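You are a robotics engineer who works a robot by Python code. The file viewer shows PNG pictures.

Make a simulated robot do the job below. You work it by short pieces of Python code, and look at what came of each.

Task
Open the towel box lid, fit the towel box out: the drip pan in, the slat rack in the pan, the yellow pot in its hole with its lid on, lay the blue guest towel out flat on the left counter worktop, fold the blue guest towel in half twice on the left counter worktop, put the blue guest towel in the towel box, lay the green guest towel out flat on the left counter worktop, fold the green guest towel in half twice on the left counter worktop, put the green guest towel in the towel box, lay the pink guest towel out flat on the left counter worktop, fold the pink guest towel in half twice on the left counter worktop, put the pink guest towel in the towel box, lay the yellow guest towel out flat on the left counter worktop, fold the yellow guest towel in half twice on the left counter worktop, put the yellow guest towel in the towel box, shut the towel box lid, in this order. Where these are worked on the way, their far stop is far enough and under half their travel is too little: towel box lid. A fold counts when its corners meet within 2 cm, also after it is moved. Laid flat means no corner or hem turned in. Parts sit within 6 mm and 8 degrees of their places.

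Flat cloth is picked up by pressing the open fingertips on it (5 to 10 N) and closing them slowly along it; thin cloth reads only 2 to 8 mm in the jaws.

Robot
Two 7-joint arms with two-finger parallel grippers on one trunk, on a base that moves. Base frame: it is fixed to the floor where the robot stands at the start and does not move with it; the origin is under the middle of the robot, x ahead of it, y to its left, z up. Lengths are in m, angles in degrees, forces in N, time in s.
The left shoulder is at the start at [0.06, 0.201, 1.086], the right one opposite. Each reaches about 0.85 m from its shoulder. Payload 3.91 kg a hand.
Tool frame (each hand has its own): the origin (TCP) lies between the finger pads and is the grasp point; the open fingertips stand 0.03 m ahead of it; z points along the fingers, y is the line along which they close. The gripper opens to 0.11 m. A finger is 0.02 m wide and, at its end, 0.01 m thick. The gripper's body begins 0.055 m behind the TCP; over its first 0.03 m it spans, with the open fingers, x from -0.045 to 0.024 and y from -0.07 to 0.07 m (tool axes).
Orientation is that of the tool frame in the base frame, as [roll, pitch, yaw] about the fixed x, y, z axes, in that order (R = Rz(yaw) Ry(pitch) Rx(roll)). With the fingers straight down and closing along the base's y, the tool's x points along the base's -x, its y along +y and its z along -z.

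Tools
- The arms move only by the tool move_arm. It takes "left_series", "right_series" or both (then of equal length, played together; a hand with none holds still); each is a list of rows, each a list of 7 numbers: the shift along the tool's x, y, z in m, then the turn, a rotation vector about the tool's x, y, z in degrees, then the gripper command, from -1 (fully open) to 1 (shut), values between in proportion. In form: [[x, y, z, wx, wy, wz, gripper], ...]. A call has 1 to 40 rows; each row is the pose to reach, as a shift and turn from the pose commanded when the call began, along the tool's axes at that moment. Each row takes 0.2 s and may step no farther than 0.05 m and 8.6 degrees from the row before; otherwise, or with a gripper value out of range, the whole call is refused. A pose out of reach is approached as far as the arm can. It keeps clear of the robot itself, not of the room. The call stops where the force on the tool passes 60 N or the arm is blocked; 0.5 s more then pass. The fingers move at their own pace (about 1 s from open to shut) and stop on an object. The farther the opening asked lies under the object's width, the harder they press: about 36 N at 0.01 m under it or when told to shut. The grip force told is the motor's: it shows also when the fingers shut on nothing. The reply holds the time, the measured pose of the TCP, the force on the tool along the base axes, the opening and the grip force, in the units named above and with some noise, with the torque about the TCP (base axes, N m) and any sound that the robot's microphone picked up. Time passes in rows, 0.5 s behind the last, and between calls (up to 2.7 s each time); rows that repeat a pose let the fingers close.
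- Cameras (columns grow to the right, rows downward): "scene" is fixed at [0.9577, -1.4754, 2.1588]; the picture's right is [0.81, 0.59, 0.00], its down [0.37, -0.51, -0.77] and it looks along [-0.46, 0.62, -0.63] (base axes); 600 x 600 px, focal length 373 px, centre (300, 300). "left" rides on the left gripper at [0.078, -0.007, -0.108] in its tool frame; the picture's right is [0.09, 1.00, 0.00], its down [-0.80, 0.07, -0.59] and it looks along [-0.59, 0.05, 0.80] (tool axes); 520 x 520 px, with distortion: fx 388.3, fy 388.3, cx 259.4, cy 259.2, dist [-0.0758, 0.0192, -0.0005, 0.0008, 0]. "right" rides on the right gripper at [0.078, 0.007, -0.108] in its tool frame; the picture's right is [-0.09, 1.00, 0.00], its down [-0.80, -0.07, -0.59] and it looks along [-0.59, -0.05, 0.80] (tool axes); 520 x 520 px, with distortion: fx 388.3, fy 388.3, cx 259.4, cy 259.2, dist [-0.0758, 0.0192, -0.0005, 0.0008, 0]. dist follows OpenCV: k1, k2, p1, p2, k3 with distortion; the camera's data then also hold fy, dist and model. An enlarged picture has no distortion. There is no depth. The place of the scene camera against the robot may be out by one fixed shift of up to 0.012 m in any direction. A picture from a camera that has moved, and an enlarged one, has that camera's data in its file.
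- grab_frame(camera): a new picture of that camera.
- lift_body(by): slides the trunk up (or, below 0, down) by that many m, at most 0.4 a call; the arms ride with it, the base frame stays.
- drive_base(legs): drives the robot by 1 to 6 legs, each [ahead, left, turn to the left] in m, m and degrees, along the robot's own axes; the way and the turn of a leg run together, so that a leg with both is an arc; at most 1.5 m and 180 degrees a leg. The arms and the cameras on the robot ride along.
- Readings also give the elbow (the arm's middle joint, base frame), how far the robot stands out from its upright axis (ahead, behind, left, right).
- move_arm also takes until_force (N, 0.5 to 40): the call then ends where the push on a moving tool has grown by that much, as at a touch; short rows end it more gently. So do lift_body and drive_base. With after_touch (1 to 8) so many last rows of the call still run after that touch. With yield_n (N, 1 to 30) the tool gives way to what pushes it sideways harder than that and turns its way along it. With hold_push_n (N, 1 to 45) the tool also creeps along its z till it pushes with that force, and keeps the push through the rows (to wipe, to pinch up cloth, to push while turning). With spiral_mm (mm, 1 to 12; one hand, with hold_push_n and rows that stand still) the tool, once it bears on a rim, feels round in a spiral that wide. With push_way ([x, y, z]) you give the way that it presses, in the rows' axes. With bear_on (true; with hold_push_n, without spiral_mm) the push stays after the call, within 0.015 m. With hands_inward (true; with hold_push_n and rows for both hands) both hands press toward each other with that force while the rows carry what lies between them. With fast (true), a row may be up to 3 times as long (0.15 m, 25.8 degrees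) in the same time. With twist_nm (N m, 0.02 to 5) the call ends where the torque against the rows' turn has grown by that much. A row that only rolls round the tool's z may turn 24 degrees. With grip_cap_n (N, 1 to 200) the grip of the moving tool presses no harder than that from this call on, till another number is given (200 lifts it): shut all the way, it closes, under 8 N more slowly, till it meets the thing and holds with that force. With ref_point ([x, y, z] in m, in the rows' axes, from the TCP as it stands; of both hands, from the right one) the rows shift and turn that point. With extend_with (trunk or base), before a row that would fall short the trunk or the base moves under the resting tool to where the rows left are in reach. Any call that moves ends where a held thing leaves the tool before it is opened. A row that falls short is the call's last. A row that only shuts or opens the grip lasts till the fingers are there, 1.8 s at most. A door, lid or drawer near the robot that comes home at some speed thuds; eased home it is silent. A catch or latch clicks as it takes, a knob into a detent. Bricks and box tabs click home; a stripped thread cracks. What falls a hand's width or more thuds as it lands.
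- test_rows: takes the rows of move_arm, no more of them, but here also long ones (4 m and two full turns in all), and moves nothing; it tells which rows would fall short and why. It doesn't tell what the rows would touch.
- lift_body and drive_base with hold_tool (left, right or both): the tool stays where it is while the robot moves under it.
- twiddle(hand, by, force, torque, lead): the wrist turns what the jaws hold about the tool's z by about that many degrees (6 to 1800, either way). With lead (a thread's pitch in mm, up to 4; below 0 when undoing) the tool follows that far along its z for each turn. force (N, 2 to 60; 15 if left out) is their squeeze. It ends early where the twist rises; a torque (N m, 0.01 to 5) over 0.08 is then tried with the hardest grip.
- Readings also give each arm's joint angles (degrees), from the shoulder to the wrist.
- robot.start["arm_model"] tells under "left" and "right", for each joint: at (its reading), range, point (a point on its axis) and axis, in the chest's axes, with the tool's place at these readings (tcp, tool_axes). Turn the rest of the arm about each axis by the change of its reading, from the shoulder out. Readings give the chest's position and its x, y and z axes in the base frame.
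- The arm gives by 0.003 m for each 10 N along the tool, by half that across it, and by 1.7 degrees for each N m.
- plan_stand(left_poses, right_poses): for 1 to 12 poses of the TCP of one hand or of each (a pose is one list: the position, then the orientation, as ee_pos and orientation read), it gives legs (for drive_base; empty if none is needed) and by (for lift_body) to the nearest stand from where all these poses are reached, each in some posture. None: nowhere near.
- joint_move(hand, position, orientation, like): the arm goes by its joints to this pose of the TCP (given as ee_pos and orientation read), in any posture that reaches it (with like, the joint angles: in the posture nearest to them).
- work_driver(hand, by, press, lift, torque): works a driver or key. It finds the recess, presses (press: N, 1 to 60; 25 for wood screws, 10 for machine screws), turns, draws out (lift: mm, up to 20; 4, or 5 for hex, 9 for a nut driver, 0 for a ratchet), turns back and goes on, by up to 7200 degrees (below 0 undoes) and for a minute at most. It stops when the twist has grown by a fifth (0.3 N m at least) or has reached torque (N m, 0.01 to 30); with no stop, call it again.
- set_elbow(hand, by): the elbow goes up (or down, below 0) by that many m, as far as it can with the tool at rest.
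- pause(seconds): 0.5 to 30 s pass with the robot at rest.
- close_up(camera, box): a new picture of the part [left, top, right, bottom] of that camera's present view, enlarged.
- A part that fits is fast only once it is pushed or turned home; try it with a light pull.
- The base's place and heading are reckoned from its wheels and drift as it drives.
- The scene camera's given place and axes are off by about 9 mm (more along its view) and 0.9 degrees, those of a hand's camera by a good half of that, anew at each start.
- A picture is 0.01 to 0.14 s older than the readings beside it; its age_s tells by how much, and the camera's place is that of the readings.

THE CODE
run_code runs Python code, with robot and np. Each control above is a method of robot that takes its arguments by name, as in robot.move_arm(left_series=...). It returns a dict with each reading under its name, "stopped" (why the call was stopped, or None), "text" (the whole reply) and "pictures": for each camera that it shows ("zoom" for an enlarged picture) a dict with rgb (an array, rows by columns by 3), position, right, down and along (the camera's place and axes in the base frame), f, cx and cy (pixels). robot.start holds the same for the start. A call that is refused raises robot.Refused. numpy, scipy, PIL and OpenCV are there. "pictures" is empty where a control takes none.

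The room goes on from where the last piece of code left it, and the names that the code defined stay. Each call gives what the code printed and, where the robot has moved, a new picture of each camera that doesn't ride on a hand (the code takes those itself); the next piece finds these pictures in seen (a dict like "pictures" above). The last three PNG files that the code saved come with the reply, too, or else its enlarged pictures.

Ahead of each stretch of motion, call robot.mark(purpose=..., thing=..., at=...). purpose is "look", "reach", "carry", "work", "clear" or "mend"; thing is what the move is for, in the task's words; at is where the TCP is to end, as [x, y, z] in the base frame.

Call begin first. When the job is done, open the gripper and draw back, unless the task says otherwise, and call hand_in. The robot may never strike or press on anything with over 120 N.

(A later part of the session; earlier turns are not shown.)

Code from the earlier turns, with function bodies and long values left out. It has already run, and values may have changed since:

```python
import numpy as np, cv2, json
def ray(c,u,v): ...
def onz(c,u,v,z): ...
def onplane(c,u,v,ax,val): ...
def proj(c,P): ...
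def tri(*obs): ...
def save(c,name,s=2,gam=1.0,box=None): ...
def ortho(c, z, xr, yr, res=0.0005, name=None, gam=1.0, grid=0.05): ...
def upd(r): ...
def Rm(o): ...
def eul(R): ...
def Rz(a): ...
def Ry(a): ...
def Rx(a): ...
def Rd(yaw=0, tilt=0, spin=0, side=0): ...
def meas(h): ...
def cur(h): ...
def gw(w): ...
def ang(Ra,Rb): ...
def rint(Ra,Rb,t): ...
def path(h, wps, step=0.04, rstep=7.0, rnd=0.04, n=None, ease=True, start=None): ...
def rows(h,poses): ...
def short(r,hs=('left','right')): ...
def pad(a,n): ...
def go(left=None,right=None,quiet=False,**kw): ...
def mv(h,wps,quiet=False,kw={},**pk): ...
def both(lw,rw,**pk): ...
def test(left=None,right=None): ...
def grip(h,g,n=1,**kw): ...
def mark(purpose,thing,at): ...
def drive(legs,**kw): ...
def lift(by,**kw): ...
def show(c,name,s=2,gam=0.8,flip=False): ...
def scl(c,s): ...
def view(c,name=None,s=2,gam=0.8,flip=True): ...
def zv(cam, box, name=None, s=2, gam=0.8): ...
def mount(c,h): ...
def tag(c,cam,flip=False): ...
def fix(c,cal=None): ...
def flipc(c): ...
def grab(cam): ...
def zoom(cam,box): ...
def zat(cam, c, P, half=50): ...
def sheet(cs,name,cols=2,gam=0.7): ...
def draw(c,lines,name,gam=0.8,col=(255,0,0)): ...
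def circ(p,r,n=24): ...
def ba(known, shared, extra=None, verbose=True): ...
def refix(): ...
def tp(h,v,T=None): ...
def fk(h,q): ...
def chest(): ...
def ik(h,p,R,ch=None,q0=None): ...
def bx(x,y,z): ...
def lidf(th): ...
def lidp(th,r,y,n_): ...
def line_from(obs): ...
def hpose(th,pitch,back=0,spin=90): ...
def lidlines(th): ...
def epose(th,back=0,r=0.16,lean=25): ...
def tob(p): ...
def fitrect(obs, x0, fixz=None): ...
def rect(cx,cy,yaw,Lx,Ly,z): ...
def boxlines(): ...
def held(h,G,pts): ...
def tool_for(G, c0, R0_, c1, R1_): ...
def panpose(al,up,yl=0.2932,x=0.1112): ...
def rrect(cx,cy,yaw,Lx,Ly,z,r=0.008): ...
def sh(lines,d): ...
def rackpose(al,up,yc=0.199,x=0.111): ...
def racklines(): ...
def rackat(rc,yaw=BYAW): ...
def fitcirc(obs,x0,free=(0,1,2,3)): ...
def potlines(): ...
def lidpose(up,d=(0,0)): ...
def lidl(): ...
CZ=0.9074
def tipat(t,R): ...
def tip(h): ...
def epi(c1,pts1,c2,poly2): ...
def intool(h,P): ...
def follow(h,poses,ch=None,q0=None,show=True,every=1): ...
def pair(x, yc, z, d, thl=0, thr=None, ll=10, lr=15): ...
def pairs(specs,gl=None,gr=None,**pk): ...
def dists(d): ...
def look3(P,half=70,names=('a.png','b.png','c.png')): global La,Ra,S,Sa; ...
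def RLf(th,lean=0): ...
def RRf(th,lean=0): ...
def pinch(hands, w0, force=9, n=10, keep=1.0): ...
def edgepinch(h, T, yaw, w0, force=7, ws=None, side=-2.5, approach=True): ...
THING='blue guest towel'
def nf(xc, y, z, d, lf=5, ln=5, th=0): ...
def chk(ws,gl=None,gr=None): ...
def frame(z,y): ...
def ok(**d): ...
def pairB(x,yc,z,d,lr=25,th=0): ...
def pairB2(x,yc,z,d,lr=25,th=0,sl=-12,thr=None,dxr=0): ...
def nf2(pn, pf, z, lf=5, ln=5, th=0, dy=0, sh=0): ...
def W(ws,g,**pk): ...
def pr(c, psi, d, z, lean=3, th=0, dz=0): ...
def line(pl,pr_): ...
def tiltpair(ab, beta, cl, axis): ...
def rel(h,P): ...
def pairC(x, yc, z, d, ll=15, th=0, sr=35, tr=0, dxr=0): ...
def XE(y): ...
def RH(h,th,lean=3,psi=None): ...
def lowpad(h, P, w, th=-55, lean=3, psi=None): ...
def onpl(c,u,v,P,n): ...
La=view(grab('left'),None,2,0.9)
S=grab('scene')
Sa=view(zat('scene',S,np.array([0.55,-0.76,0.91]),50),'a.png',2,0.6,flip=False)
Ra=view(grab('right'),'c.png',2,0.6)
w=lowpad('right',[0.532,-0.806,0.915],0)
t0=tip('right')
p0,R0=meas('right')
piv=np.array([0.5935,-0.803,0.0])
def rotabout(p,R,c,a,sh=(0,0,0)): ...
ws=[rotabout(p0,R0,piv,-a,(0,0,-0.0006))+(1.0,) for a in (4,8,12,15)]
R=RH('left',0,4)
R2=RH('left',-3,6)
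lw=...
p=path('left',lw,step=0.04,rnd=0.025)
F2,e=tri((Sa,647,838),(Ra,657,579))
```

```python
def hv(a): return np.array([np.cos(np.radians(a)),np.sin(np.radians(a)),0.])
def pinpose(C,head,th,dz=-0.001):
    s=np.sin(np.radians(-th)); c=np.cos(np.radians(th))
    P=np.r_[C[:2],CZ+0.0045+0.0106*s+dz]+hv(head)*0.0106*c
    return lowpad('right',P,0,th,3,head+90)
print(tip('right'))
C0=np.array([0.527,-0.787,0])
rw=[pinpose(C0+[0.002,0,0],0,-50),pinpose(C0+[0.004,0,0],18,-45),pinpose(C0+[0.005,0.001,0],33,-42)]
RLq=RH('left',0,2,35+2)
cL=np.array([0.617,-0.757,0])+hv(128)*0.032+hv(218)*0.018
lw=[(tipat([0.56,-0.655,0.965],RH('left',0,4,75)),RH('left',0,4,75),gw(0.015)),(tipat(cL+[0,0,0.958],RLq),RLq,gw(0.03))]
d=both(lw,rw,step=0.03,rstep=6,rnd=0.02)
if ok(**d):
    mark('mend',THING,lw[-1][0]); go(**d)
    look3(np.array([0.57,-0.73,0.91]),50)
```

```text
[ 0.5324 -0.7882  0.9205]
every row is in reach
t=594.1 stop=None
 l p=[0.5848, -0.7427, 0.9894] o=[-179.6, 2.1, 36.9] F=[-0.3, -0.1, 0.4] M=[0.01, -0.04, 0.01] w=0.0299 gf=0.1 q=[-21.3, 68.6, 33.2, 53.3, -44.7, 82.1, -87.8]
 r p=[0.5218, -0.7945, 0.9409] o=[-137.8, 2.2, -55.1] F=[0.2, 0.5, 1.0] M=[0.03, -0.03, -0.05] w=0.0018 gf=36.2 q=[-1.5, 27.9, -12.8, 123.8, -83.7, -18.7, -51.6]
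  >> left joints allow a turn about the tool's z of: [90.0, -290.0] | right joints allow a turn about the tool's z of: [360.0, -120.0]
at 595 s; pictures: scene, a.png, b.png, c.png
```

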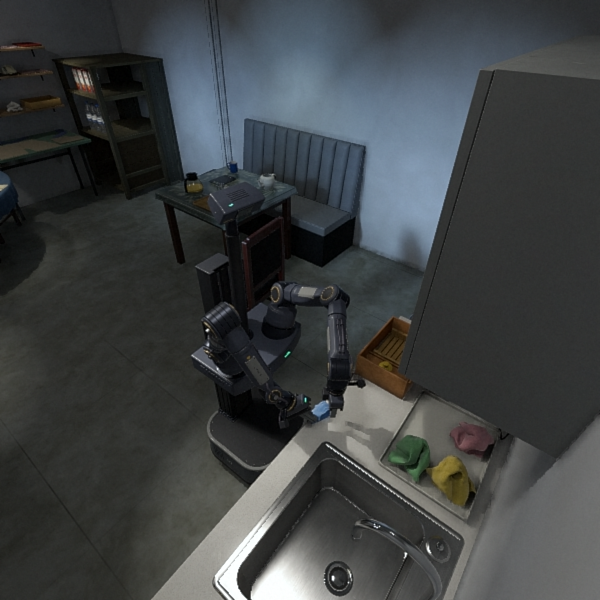

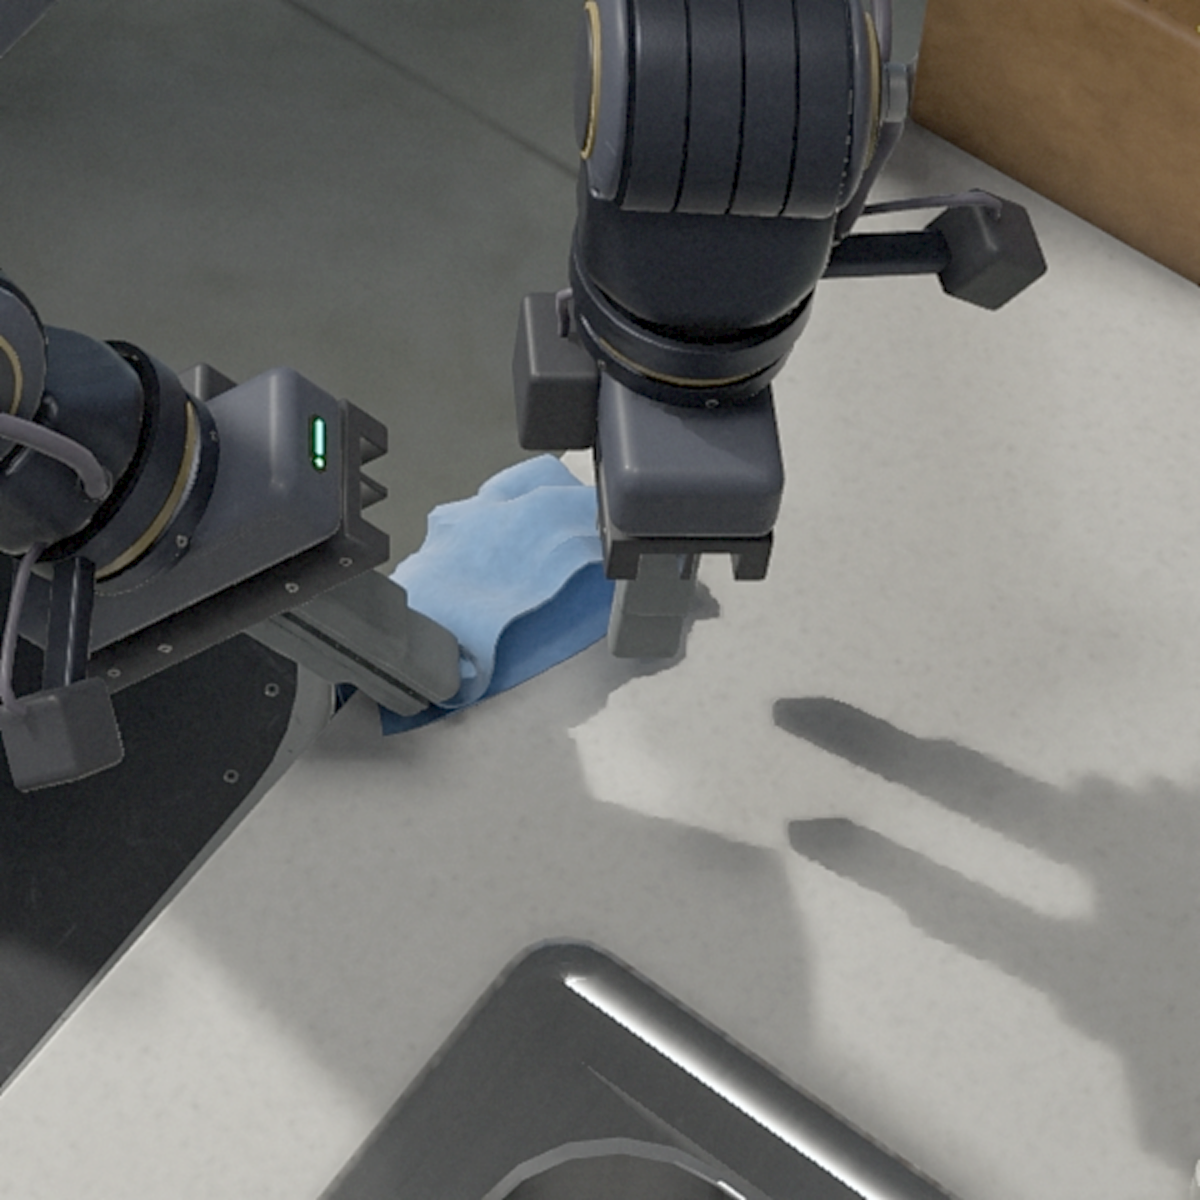

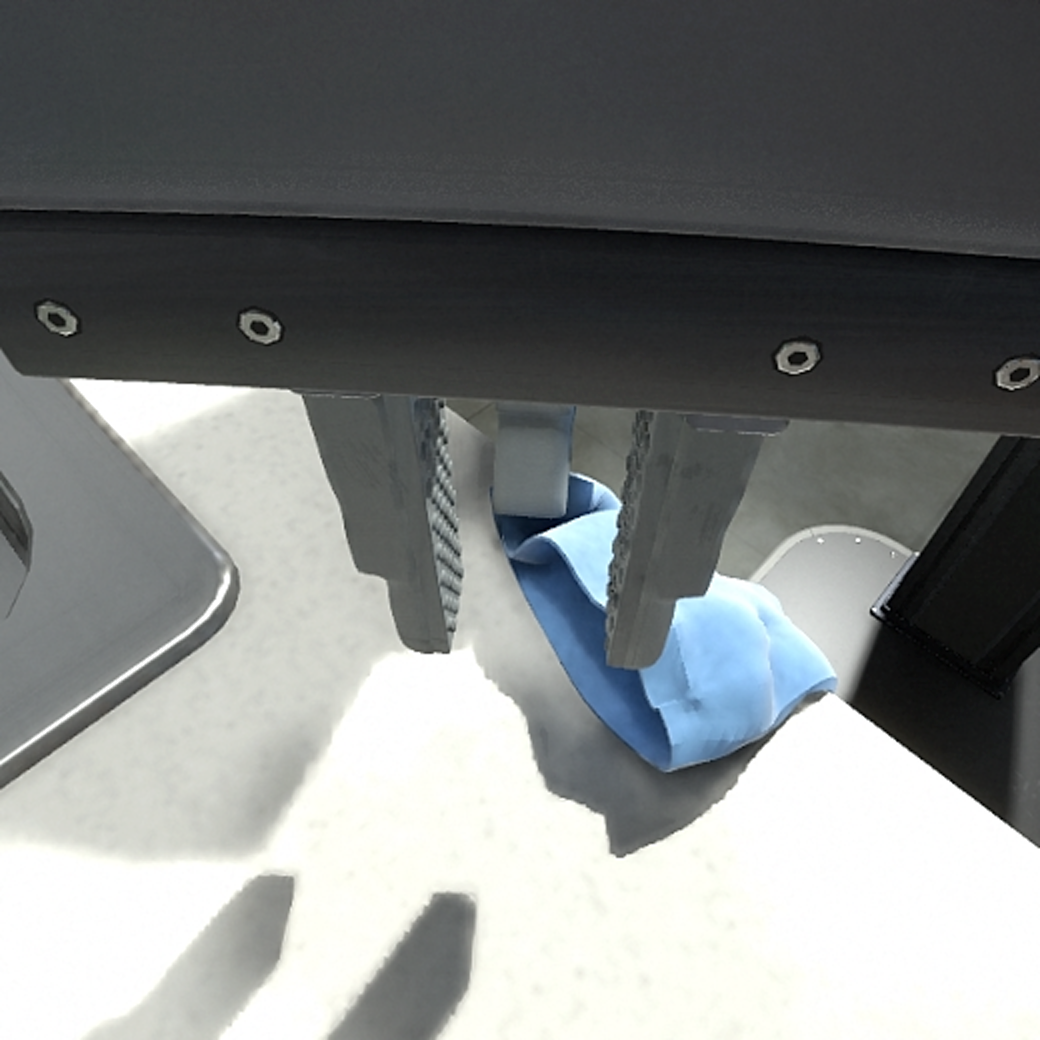

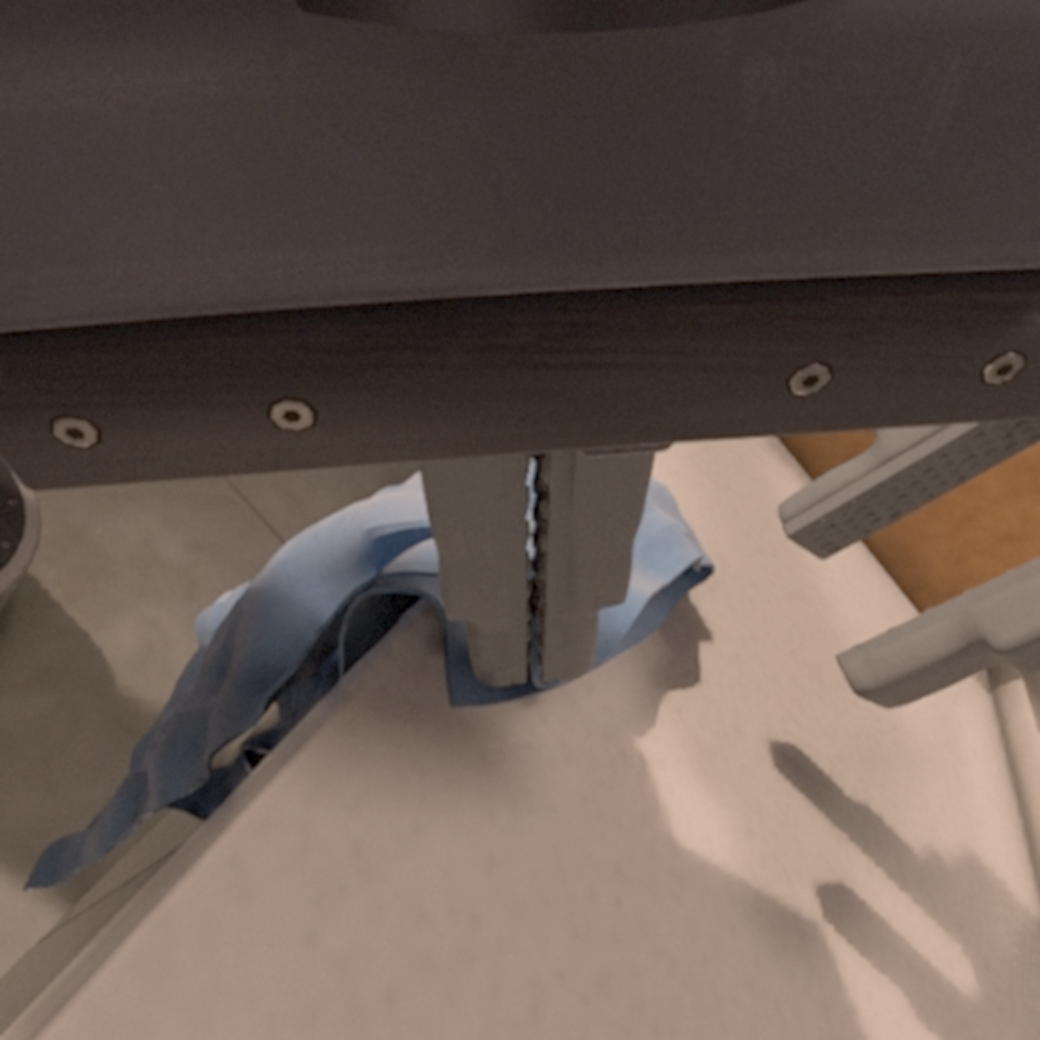

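```python
F2,e=tri((La,667,771),(Ra,712,572)); print(F2,e)
print('loop',tri((La,660,708),(Ra,700,560)))
print(tri((La,543,540),(Sa,505,628)))
print('Kb',onz(Ra,452,705,0.911), onz(La,835,690,CZ))
Lz=zv('left',[440,420,880,860],'b.png',2,0.9)
Rz_=zv('right',[10,460,470,920],'c.png',2,0.5)
```

```text
[ 0.5759 -0.7069  0.9251] [0.0014, 0.0014]
loop (array([ 0.5669, -0.7167,  0.9295]), [0.0009, 0.0009])
(array([ 0.5546, -0.7675,  0.9334]), [0.0027, 0.0027])
Kb [ 0.5335 -0.8024  0.911 ] [ 0.5211 -0.6878  0.9074]
at 595 s; pictures: b.png, c.png
```

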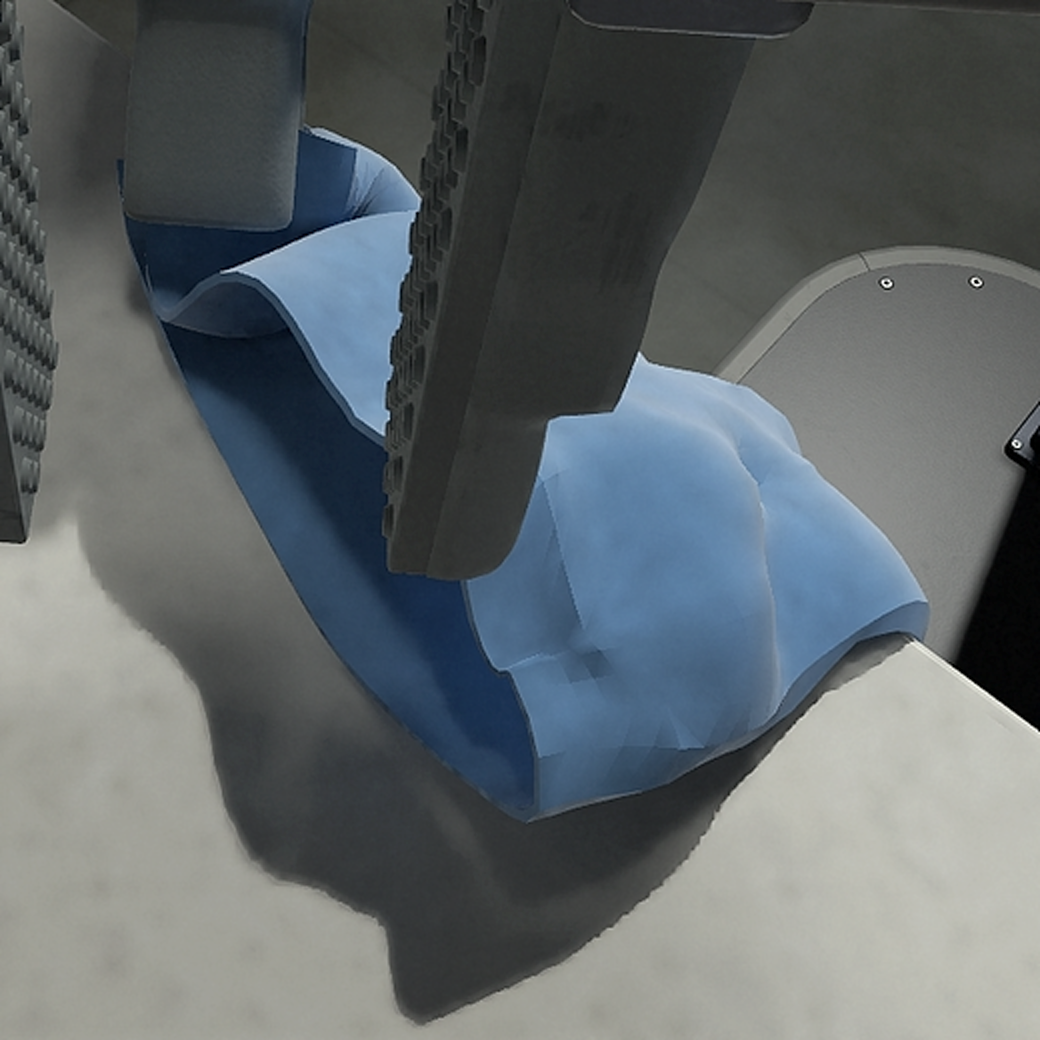

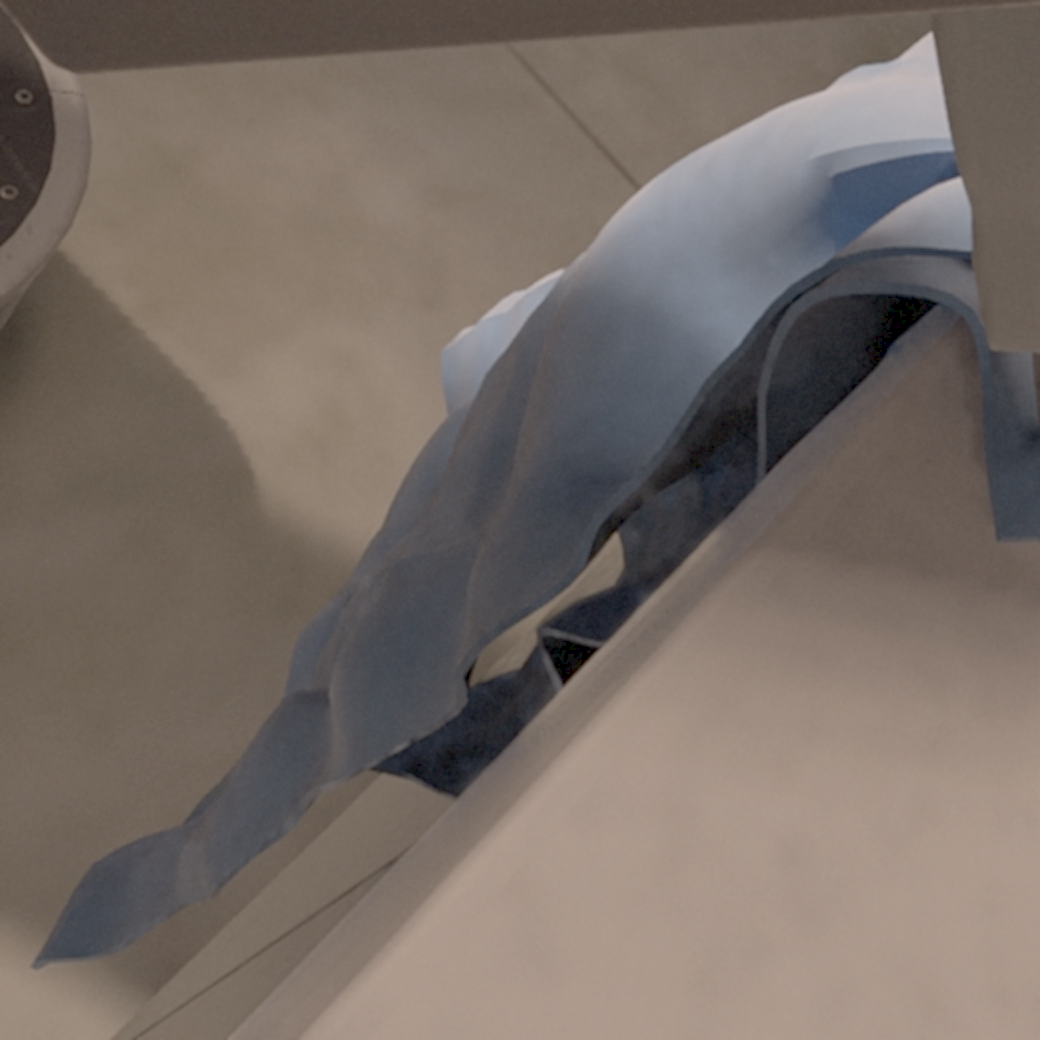

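```python
C1=np.array([0.534,-0.785,0])
def LP(P,lean,psi=66,g=1.0,th=0):
    R=RH('left',th,lean,psi); return (tipat(P,R),R,g)
lw=[LP([0.556,-0.742,0.958],18,55,gw(0.008)),LP([0.543,-0.756,0.942],25),LP([0.545,-0.750,0.925],25),LP([0.554,-0.728,0.920],18),LP([0.562,-0.710,0.918],8),LP([0.5655,-0.702,0.917],3)]
rw=[pinpose(C1,48,-42,-0.0018),pinpose(C1+[0.001,0,0],60,-42,-0.0018)]
lp=path('left',lw,step=0.018,rstep=5,rnd=0.008)
rp=pad(path('right',rw,n=7),len(lp))
if ok(left=lp,right=rp):
    mark('mend',THING,lw[-1][0]); go(left=lp,right=rp)
    look3(np.array([0.57,-0.73,0.91]),50)
```

```text
every row is in reach
t=599.1 stop=None
 l p=[0.5659, -0.701, 0.9486] o=[-179.9, 3.4, 66.2] F=[-0.7, -0.3, 0.4] M=[0.06, -0.1, 0.02] w=0.0000 gf=28.1 q=[-15.9, 62.5, 27.9, 70.7, -41.6, 68.1, -57.4]
 r p=[0.5293, -0.797, 0.9405] o=[-137.8, 2.0, -28.1] F=[-0.8, 0.9, 5.3] M=[0.09, -0.02, -0.03] w=0.0018 gf=35.4 q=[-1.4, 33.6, -19.4, 110.0, -123.7, -40.8, -35.1]
  >> left joints allow a turn about the tool's z of: [120.0, -280.0] | right joints allow a turn about the tool's z of: [220.0, -160.0]
at 599 s; pictures: scene, a.png, b.png, c.png
```

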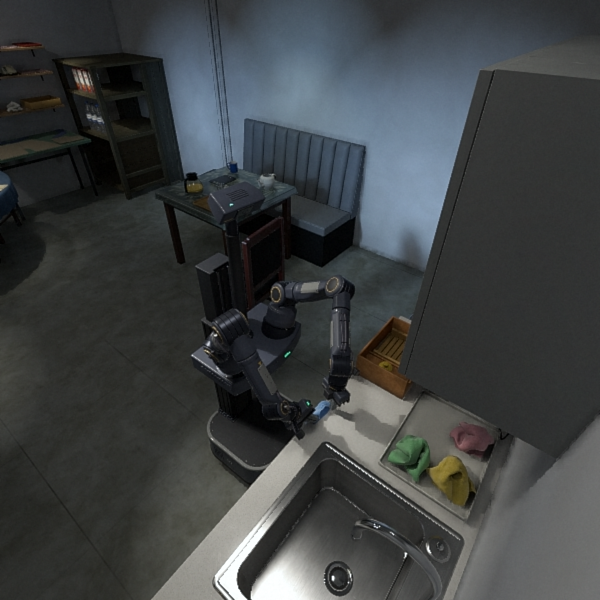

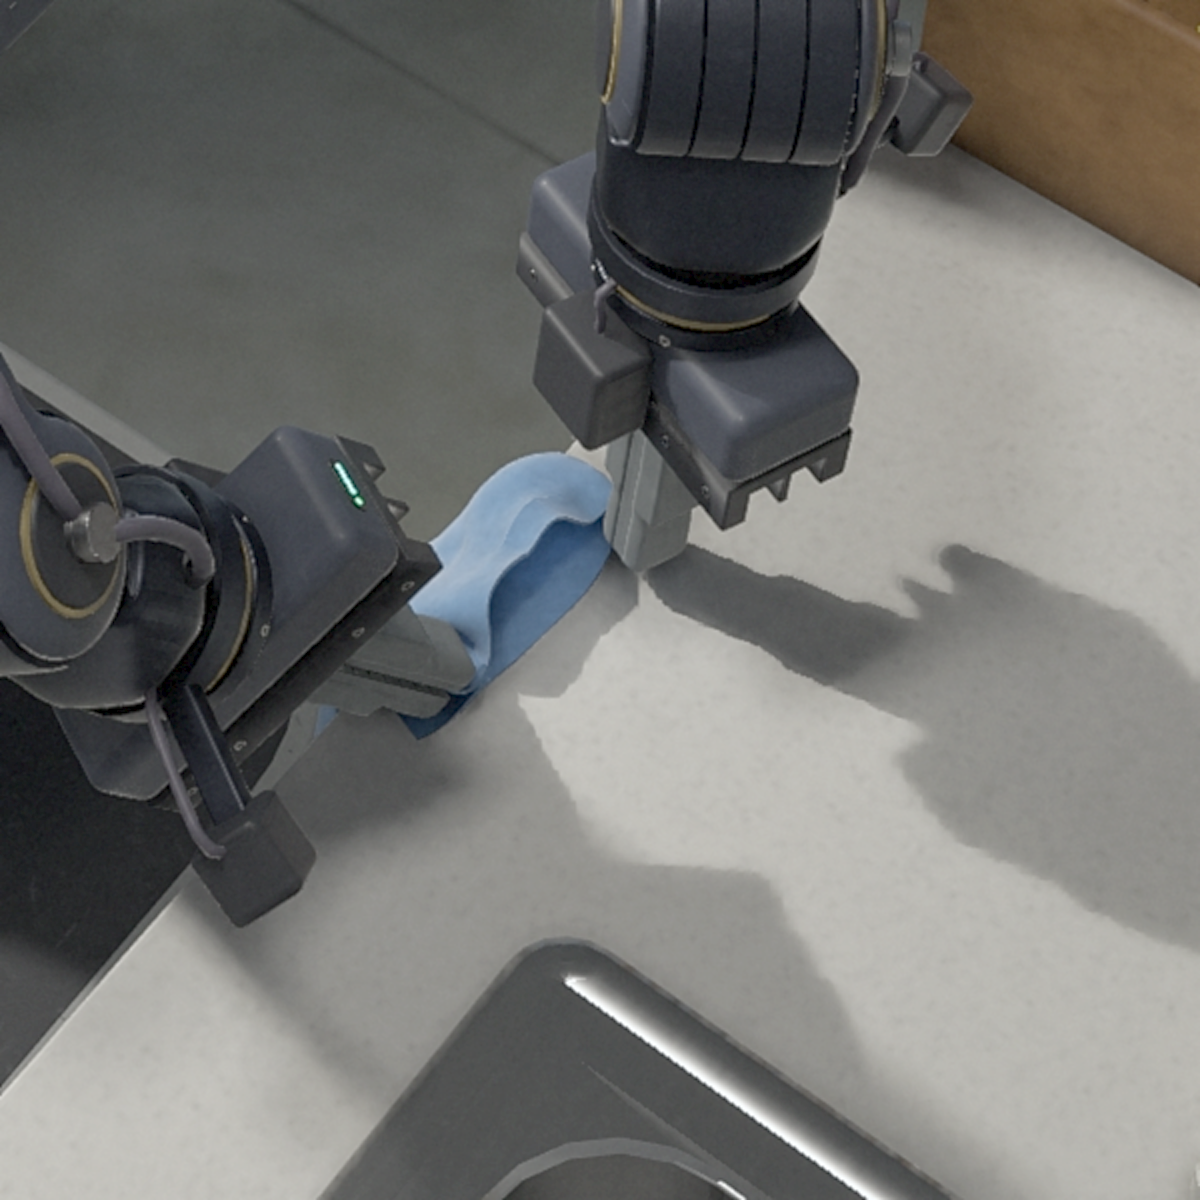

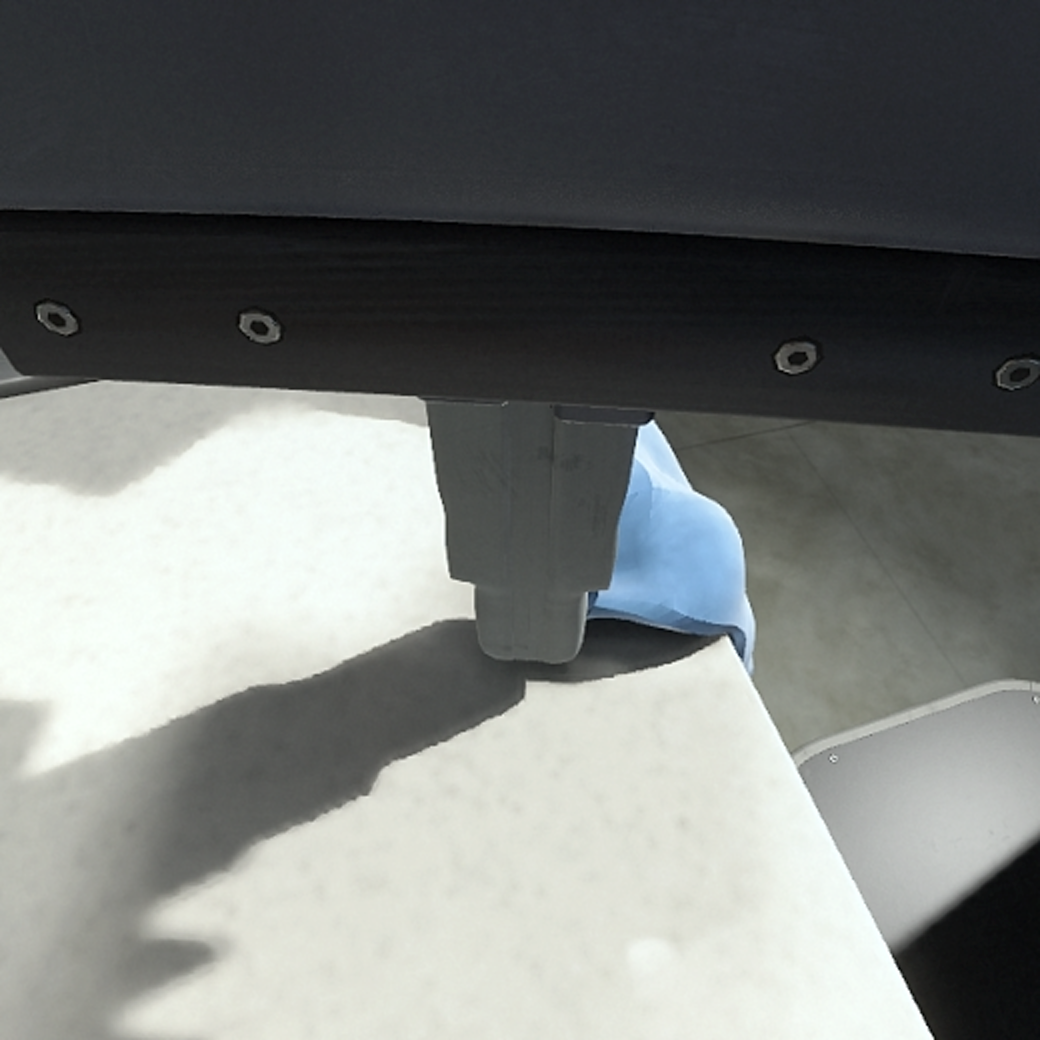

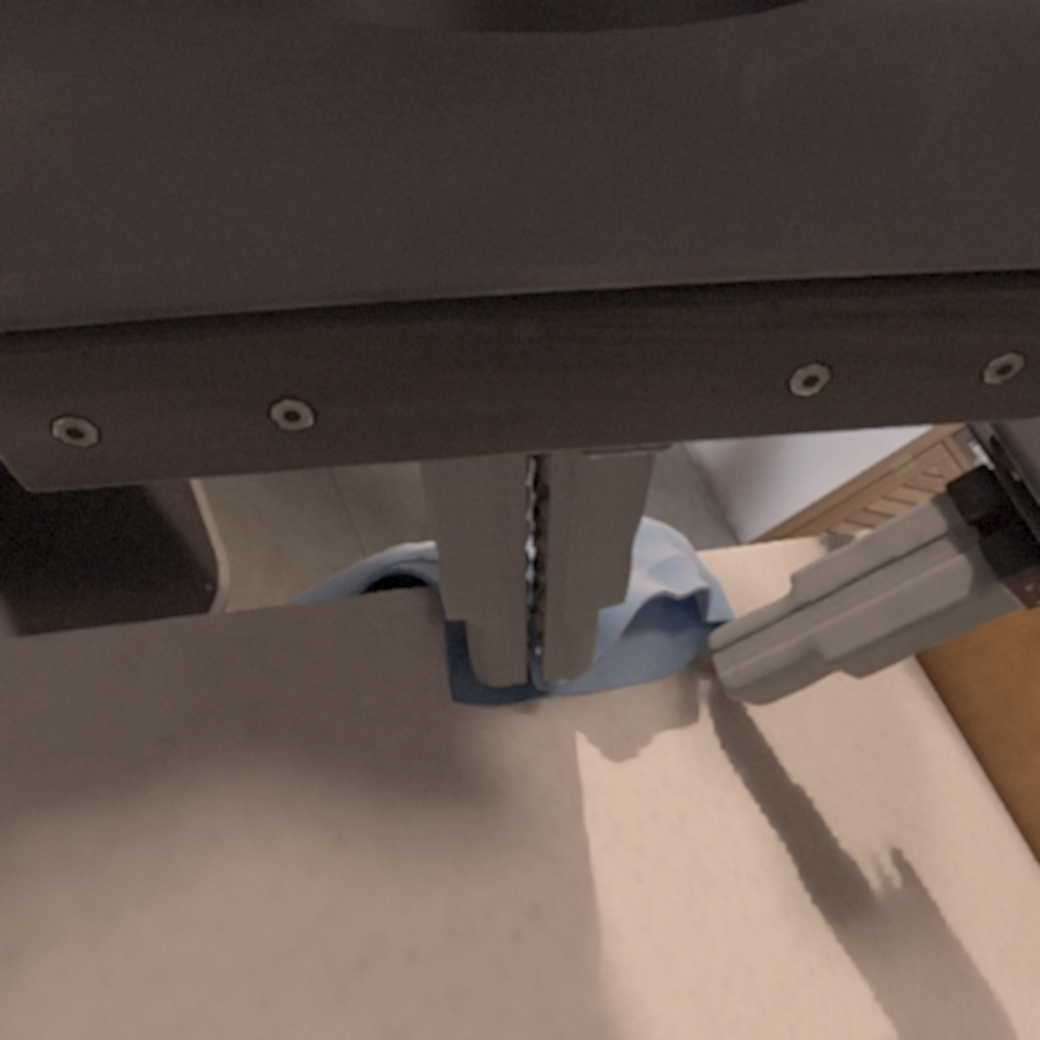

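```python
print(tri((La,592,592),(Ra,733,620)), tri((Sa,505,575),(Ra,650,598)))
def LE(C,lean,psi=82,g=1.0,th=0):
    # pose whose lower (camera-side) tip edge is at C
    R=RH('left',th,lean,psi); return (tipat(np.array(C)-0.01*R[:,0],R),R,g)
lw=[LE([0.572,-0.695,0.94],8,70),LE([0.556,-0.725,0.955],18,76),LE([0.545,-0.750,0.945],27),LE([0.543,-0.750,0.920],27)]
rw=[pinpose(C1+[0.009,0,0],70,-42,-0.0018)]
lp=path('left',lw,step=0.025,rstep=6,rnd=0.012)
rp=pad(path('right',rw,n=6),len(lp))
if ok(left=lp,right=rp):
    mark('mend',THING,lw[-1][0]); go(left=lp,right=rp)
    go(left=path('left',[LE([0.543,-0.750,CZ+0.002],27)],n=4),until_force=2.5)
    p,R=meas('left'); print(tip('left')+0.01*R[:,0])
    look3(np.array([0.57,-0.73,0.91]),50)
```

```text
(array([ 0.5528, -0.7008,  0.9261]), [0.0009, 0.0009]) (array([ 0.5434, -0.7516,  0.933 ]), [0.003, 0.003])
every row is in reach
t=601.3 stop=None
 l p=[0.5431, -0.7458, 0.9532] o=[-180.0, 26.9, 82.1] F=[-0.2, 0.1, 0.6] M=[0.04, -0.05, 0.03] w=0.0000 gf=28.0 q=[-7.7, 60.7, 34.1, 80.2, -30.6, 47.5, -48.0]
 r p=[0.539, -0.7974, 0.9405] o=[-138.0, 2.3, -18.2] F=[-1.3, 1.0, 5.7] M=[0.08, 0.02, -0.01] w=0.0018 gf=35.6 q=[-1.6, 37.2, -20.5, 102.5, -131.4, -49.5, -34.3]
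  >> left joints allow a turn about the tool's z of: [140.0, -270.0] | right joints allow a turn about the tool's z of: [220.0, -160.0]
t=602.9 stop=stopped in row 4 (left hand): the force on the tool changed by as much as was asked; the commanded pose now lies on the row's line, as far along as the tool got
 l p=[0.5433, -0.7459, 0.9439] o=[-179.9, 27.0, 82.1] F=[-1.1, 0.3, 1.5] M=[0.0, -0.11, 0.08] w=0.0000 gf=27.5 q=[-7.6, 61.5, 33.6, 80.5, -30.9, 46.5, -48.2]
  >> left joints allow a turn about the tool's z of: [140.0, -270.0] | stopped in row 4 (left hand): the force on the tool changed by as much as was asked; the commanded pose now lies on the row's line, as far along as the tool got
[ 0.5426 -0.7506  0.9126]
at 603 s; pictures: scene, a.png, b.png, c.png
```

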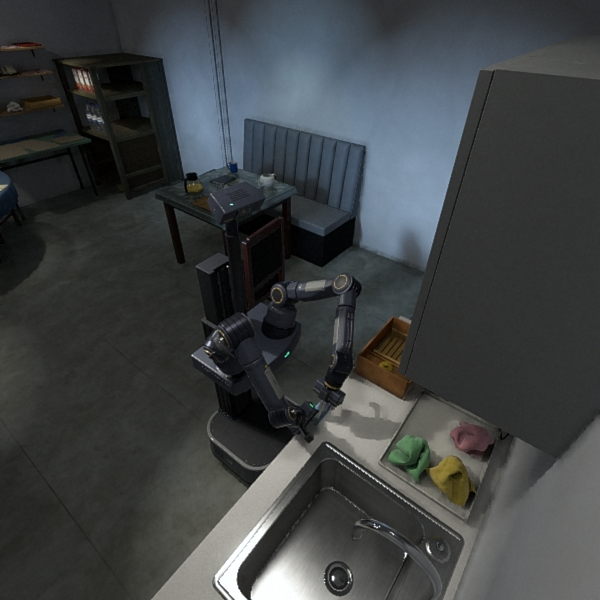

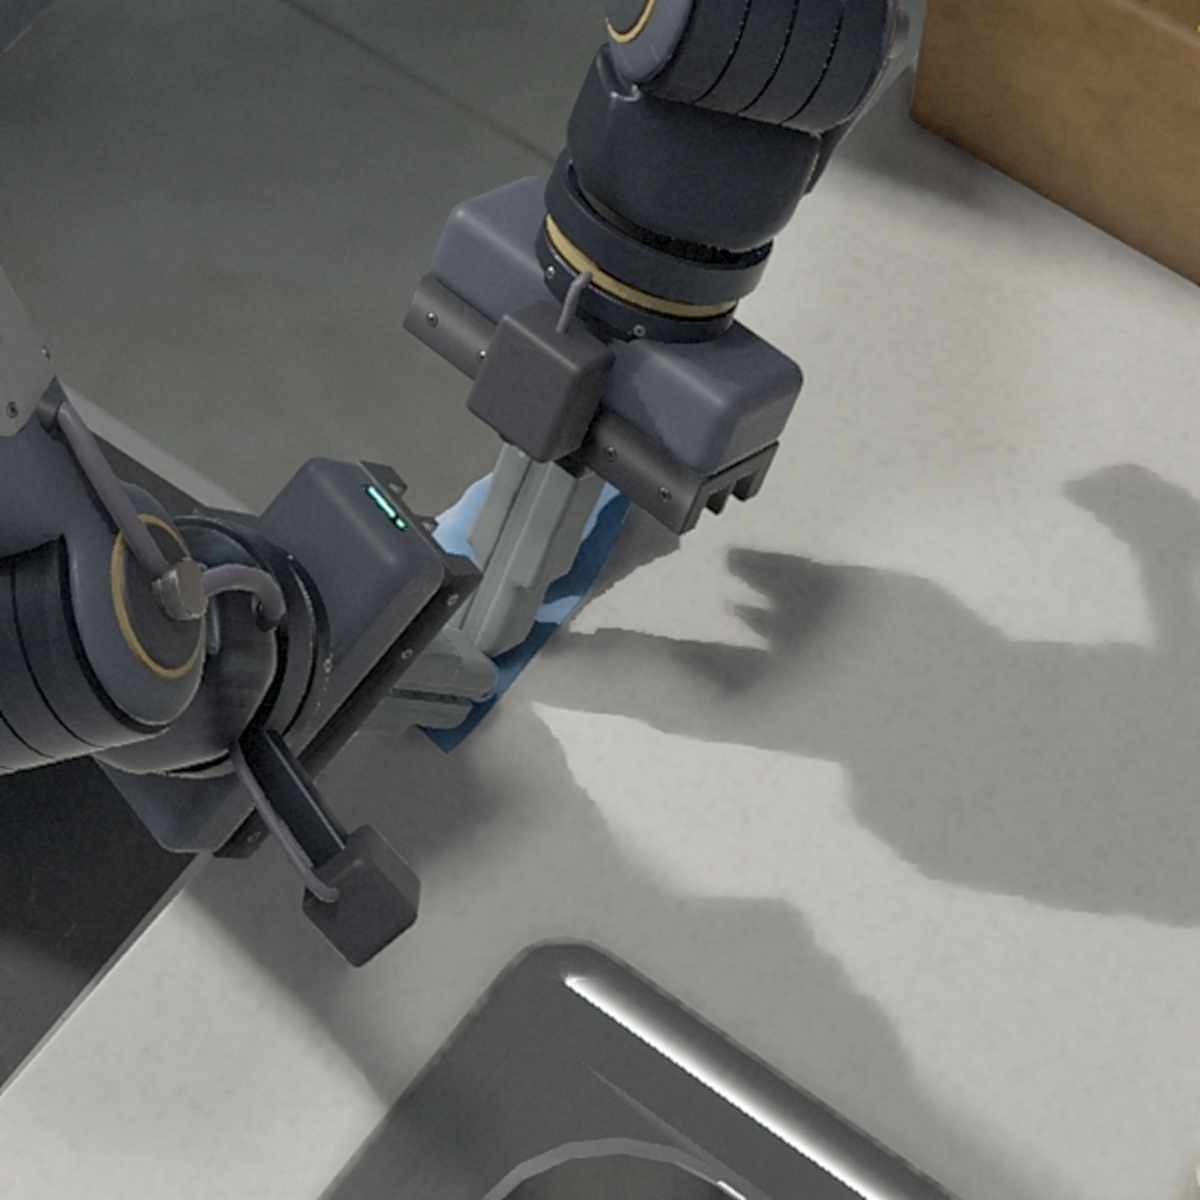

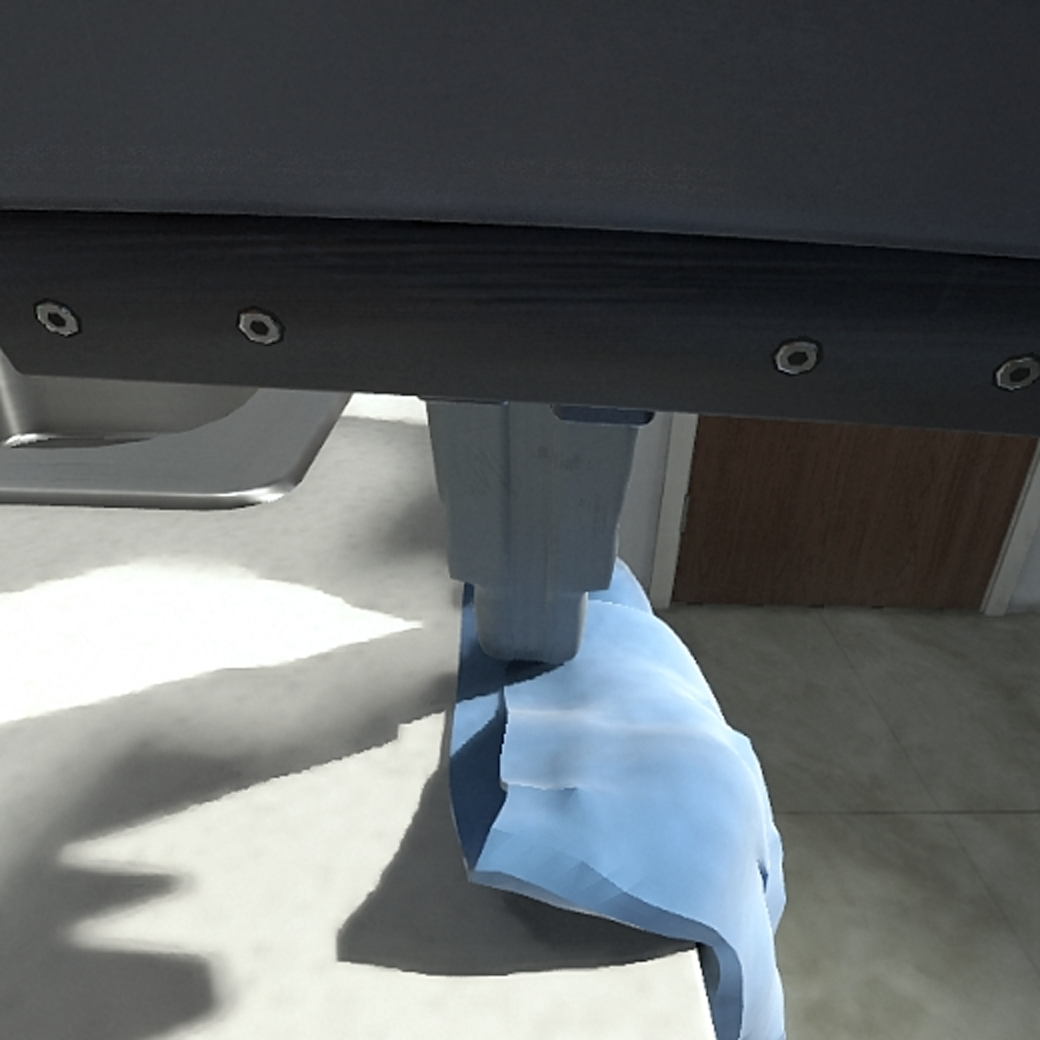

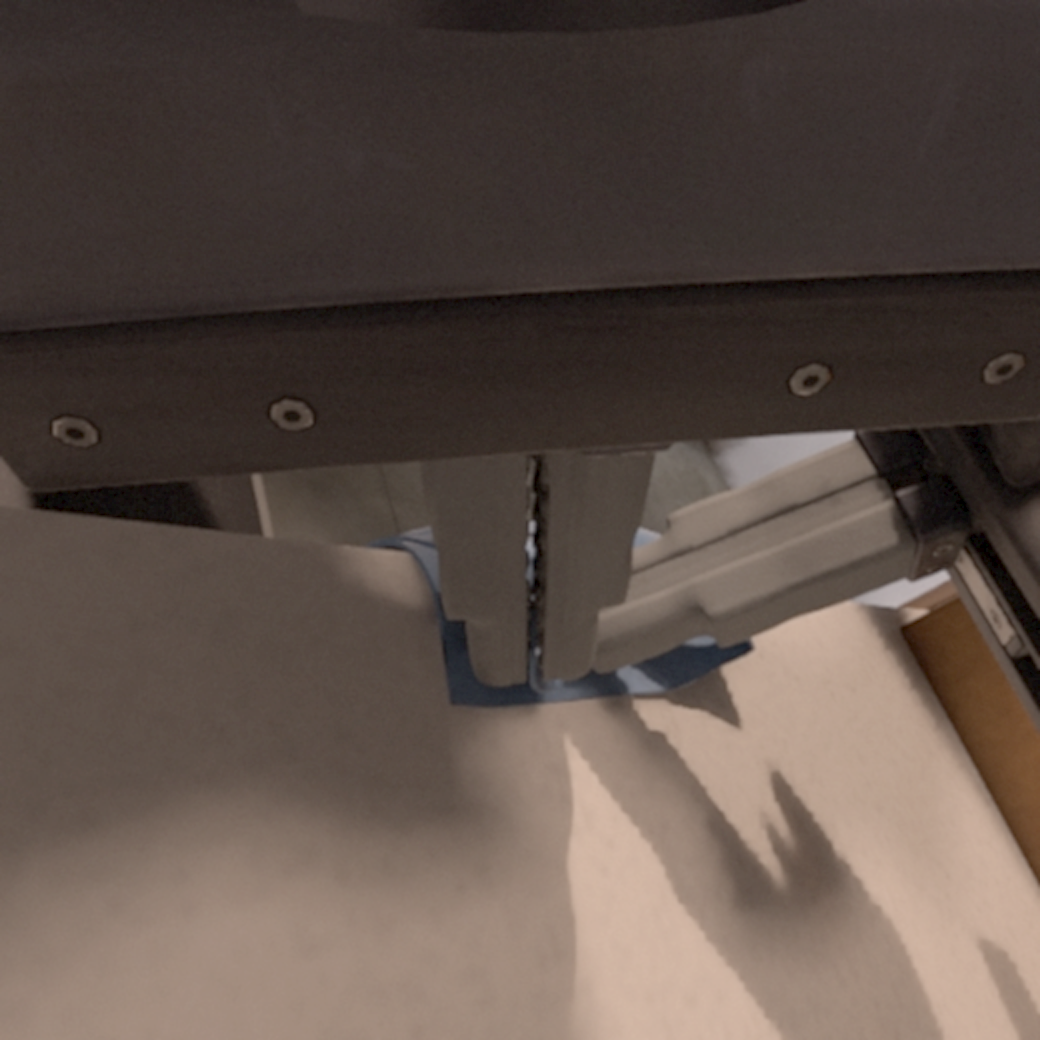

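```python
print(tri((La,470,880),(Ra,752,645)))
Rz_=zv('right',[430,520,770,860],'c.png',2,0.45)
Sz=view(zat('scene',S,np.array([0.55,-0.76,0.915]),18),'a.png',2,0.5,flip=False)
```

```text
(array([ 0.5535, -0.6917,  0.9247]), [0.0013, 0.0013])
at 603 s; pictures: c.png, a.png
```

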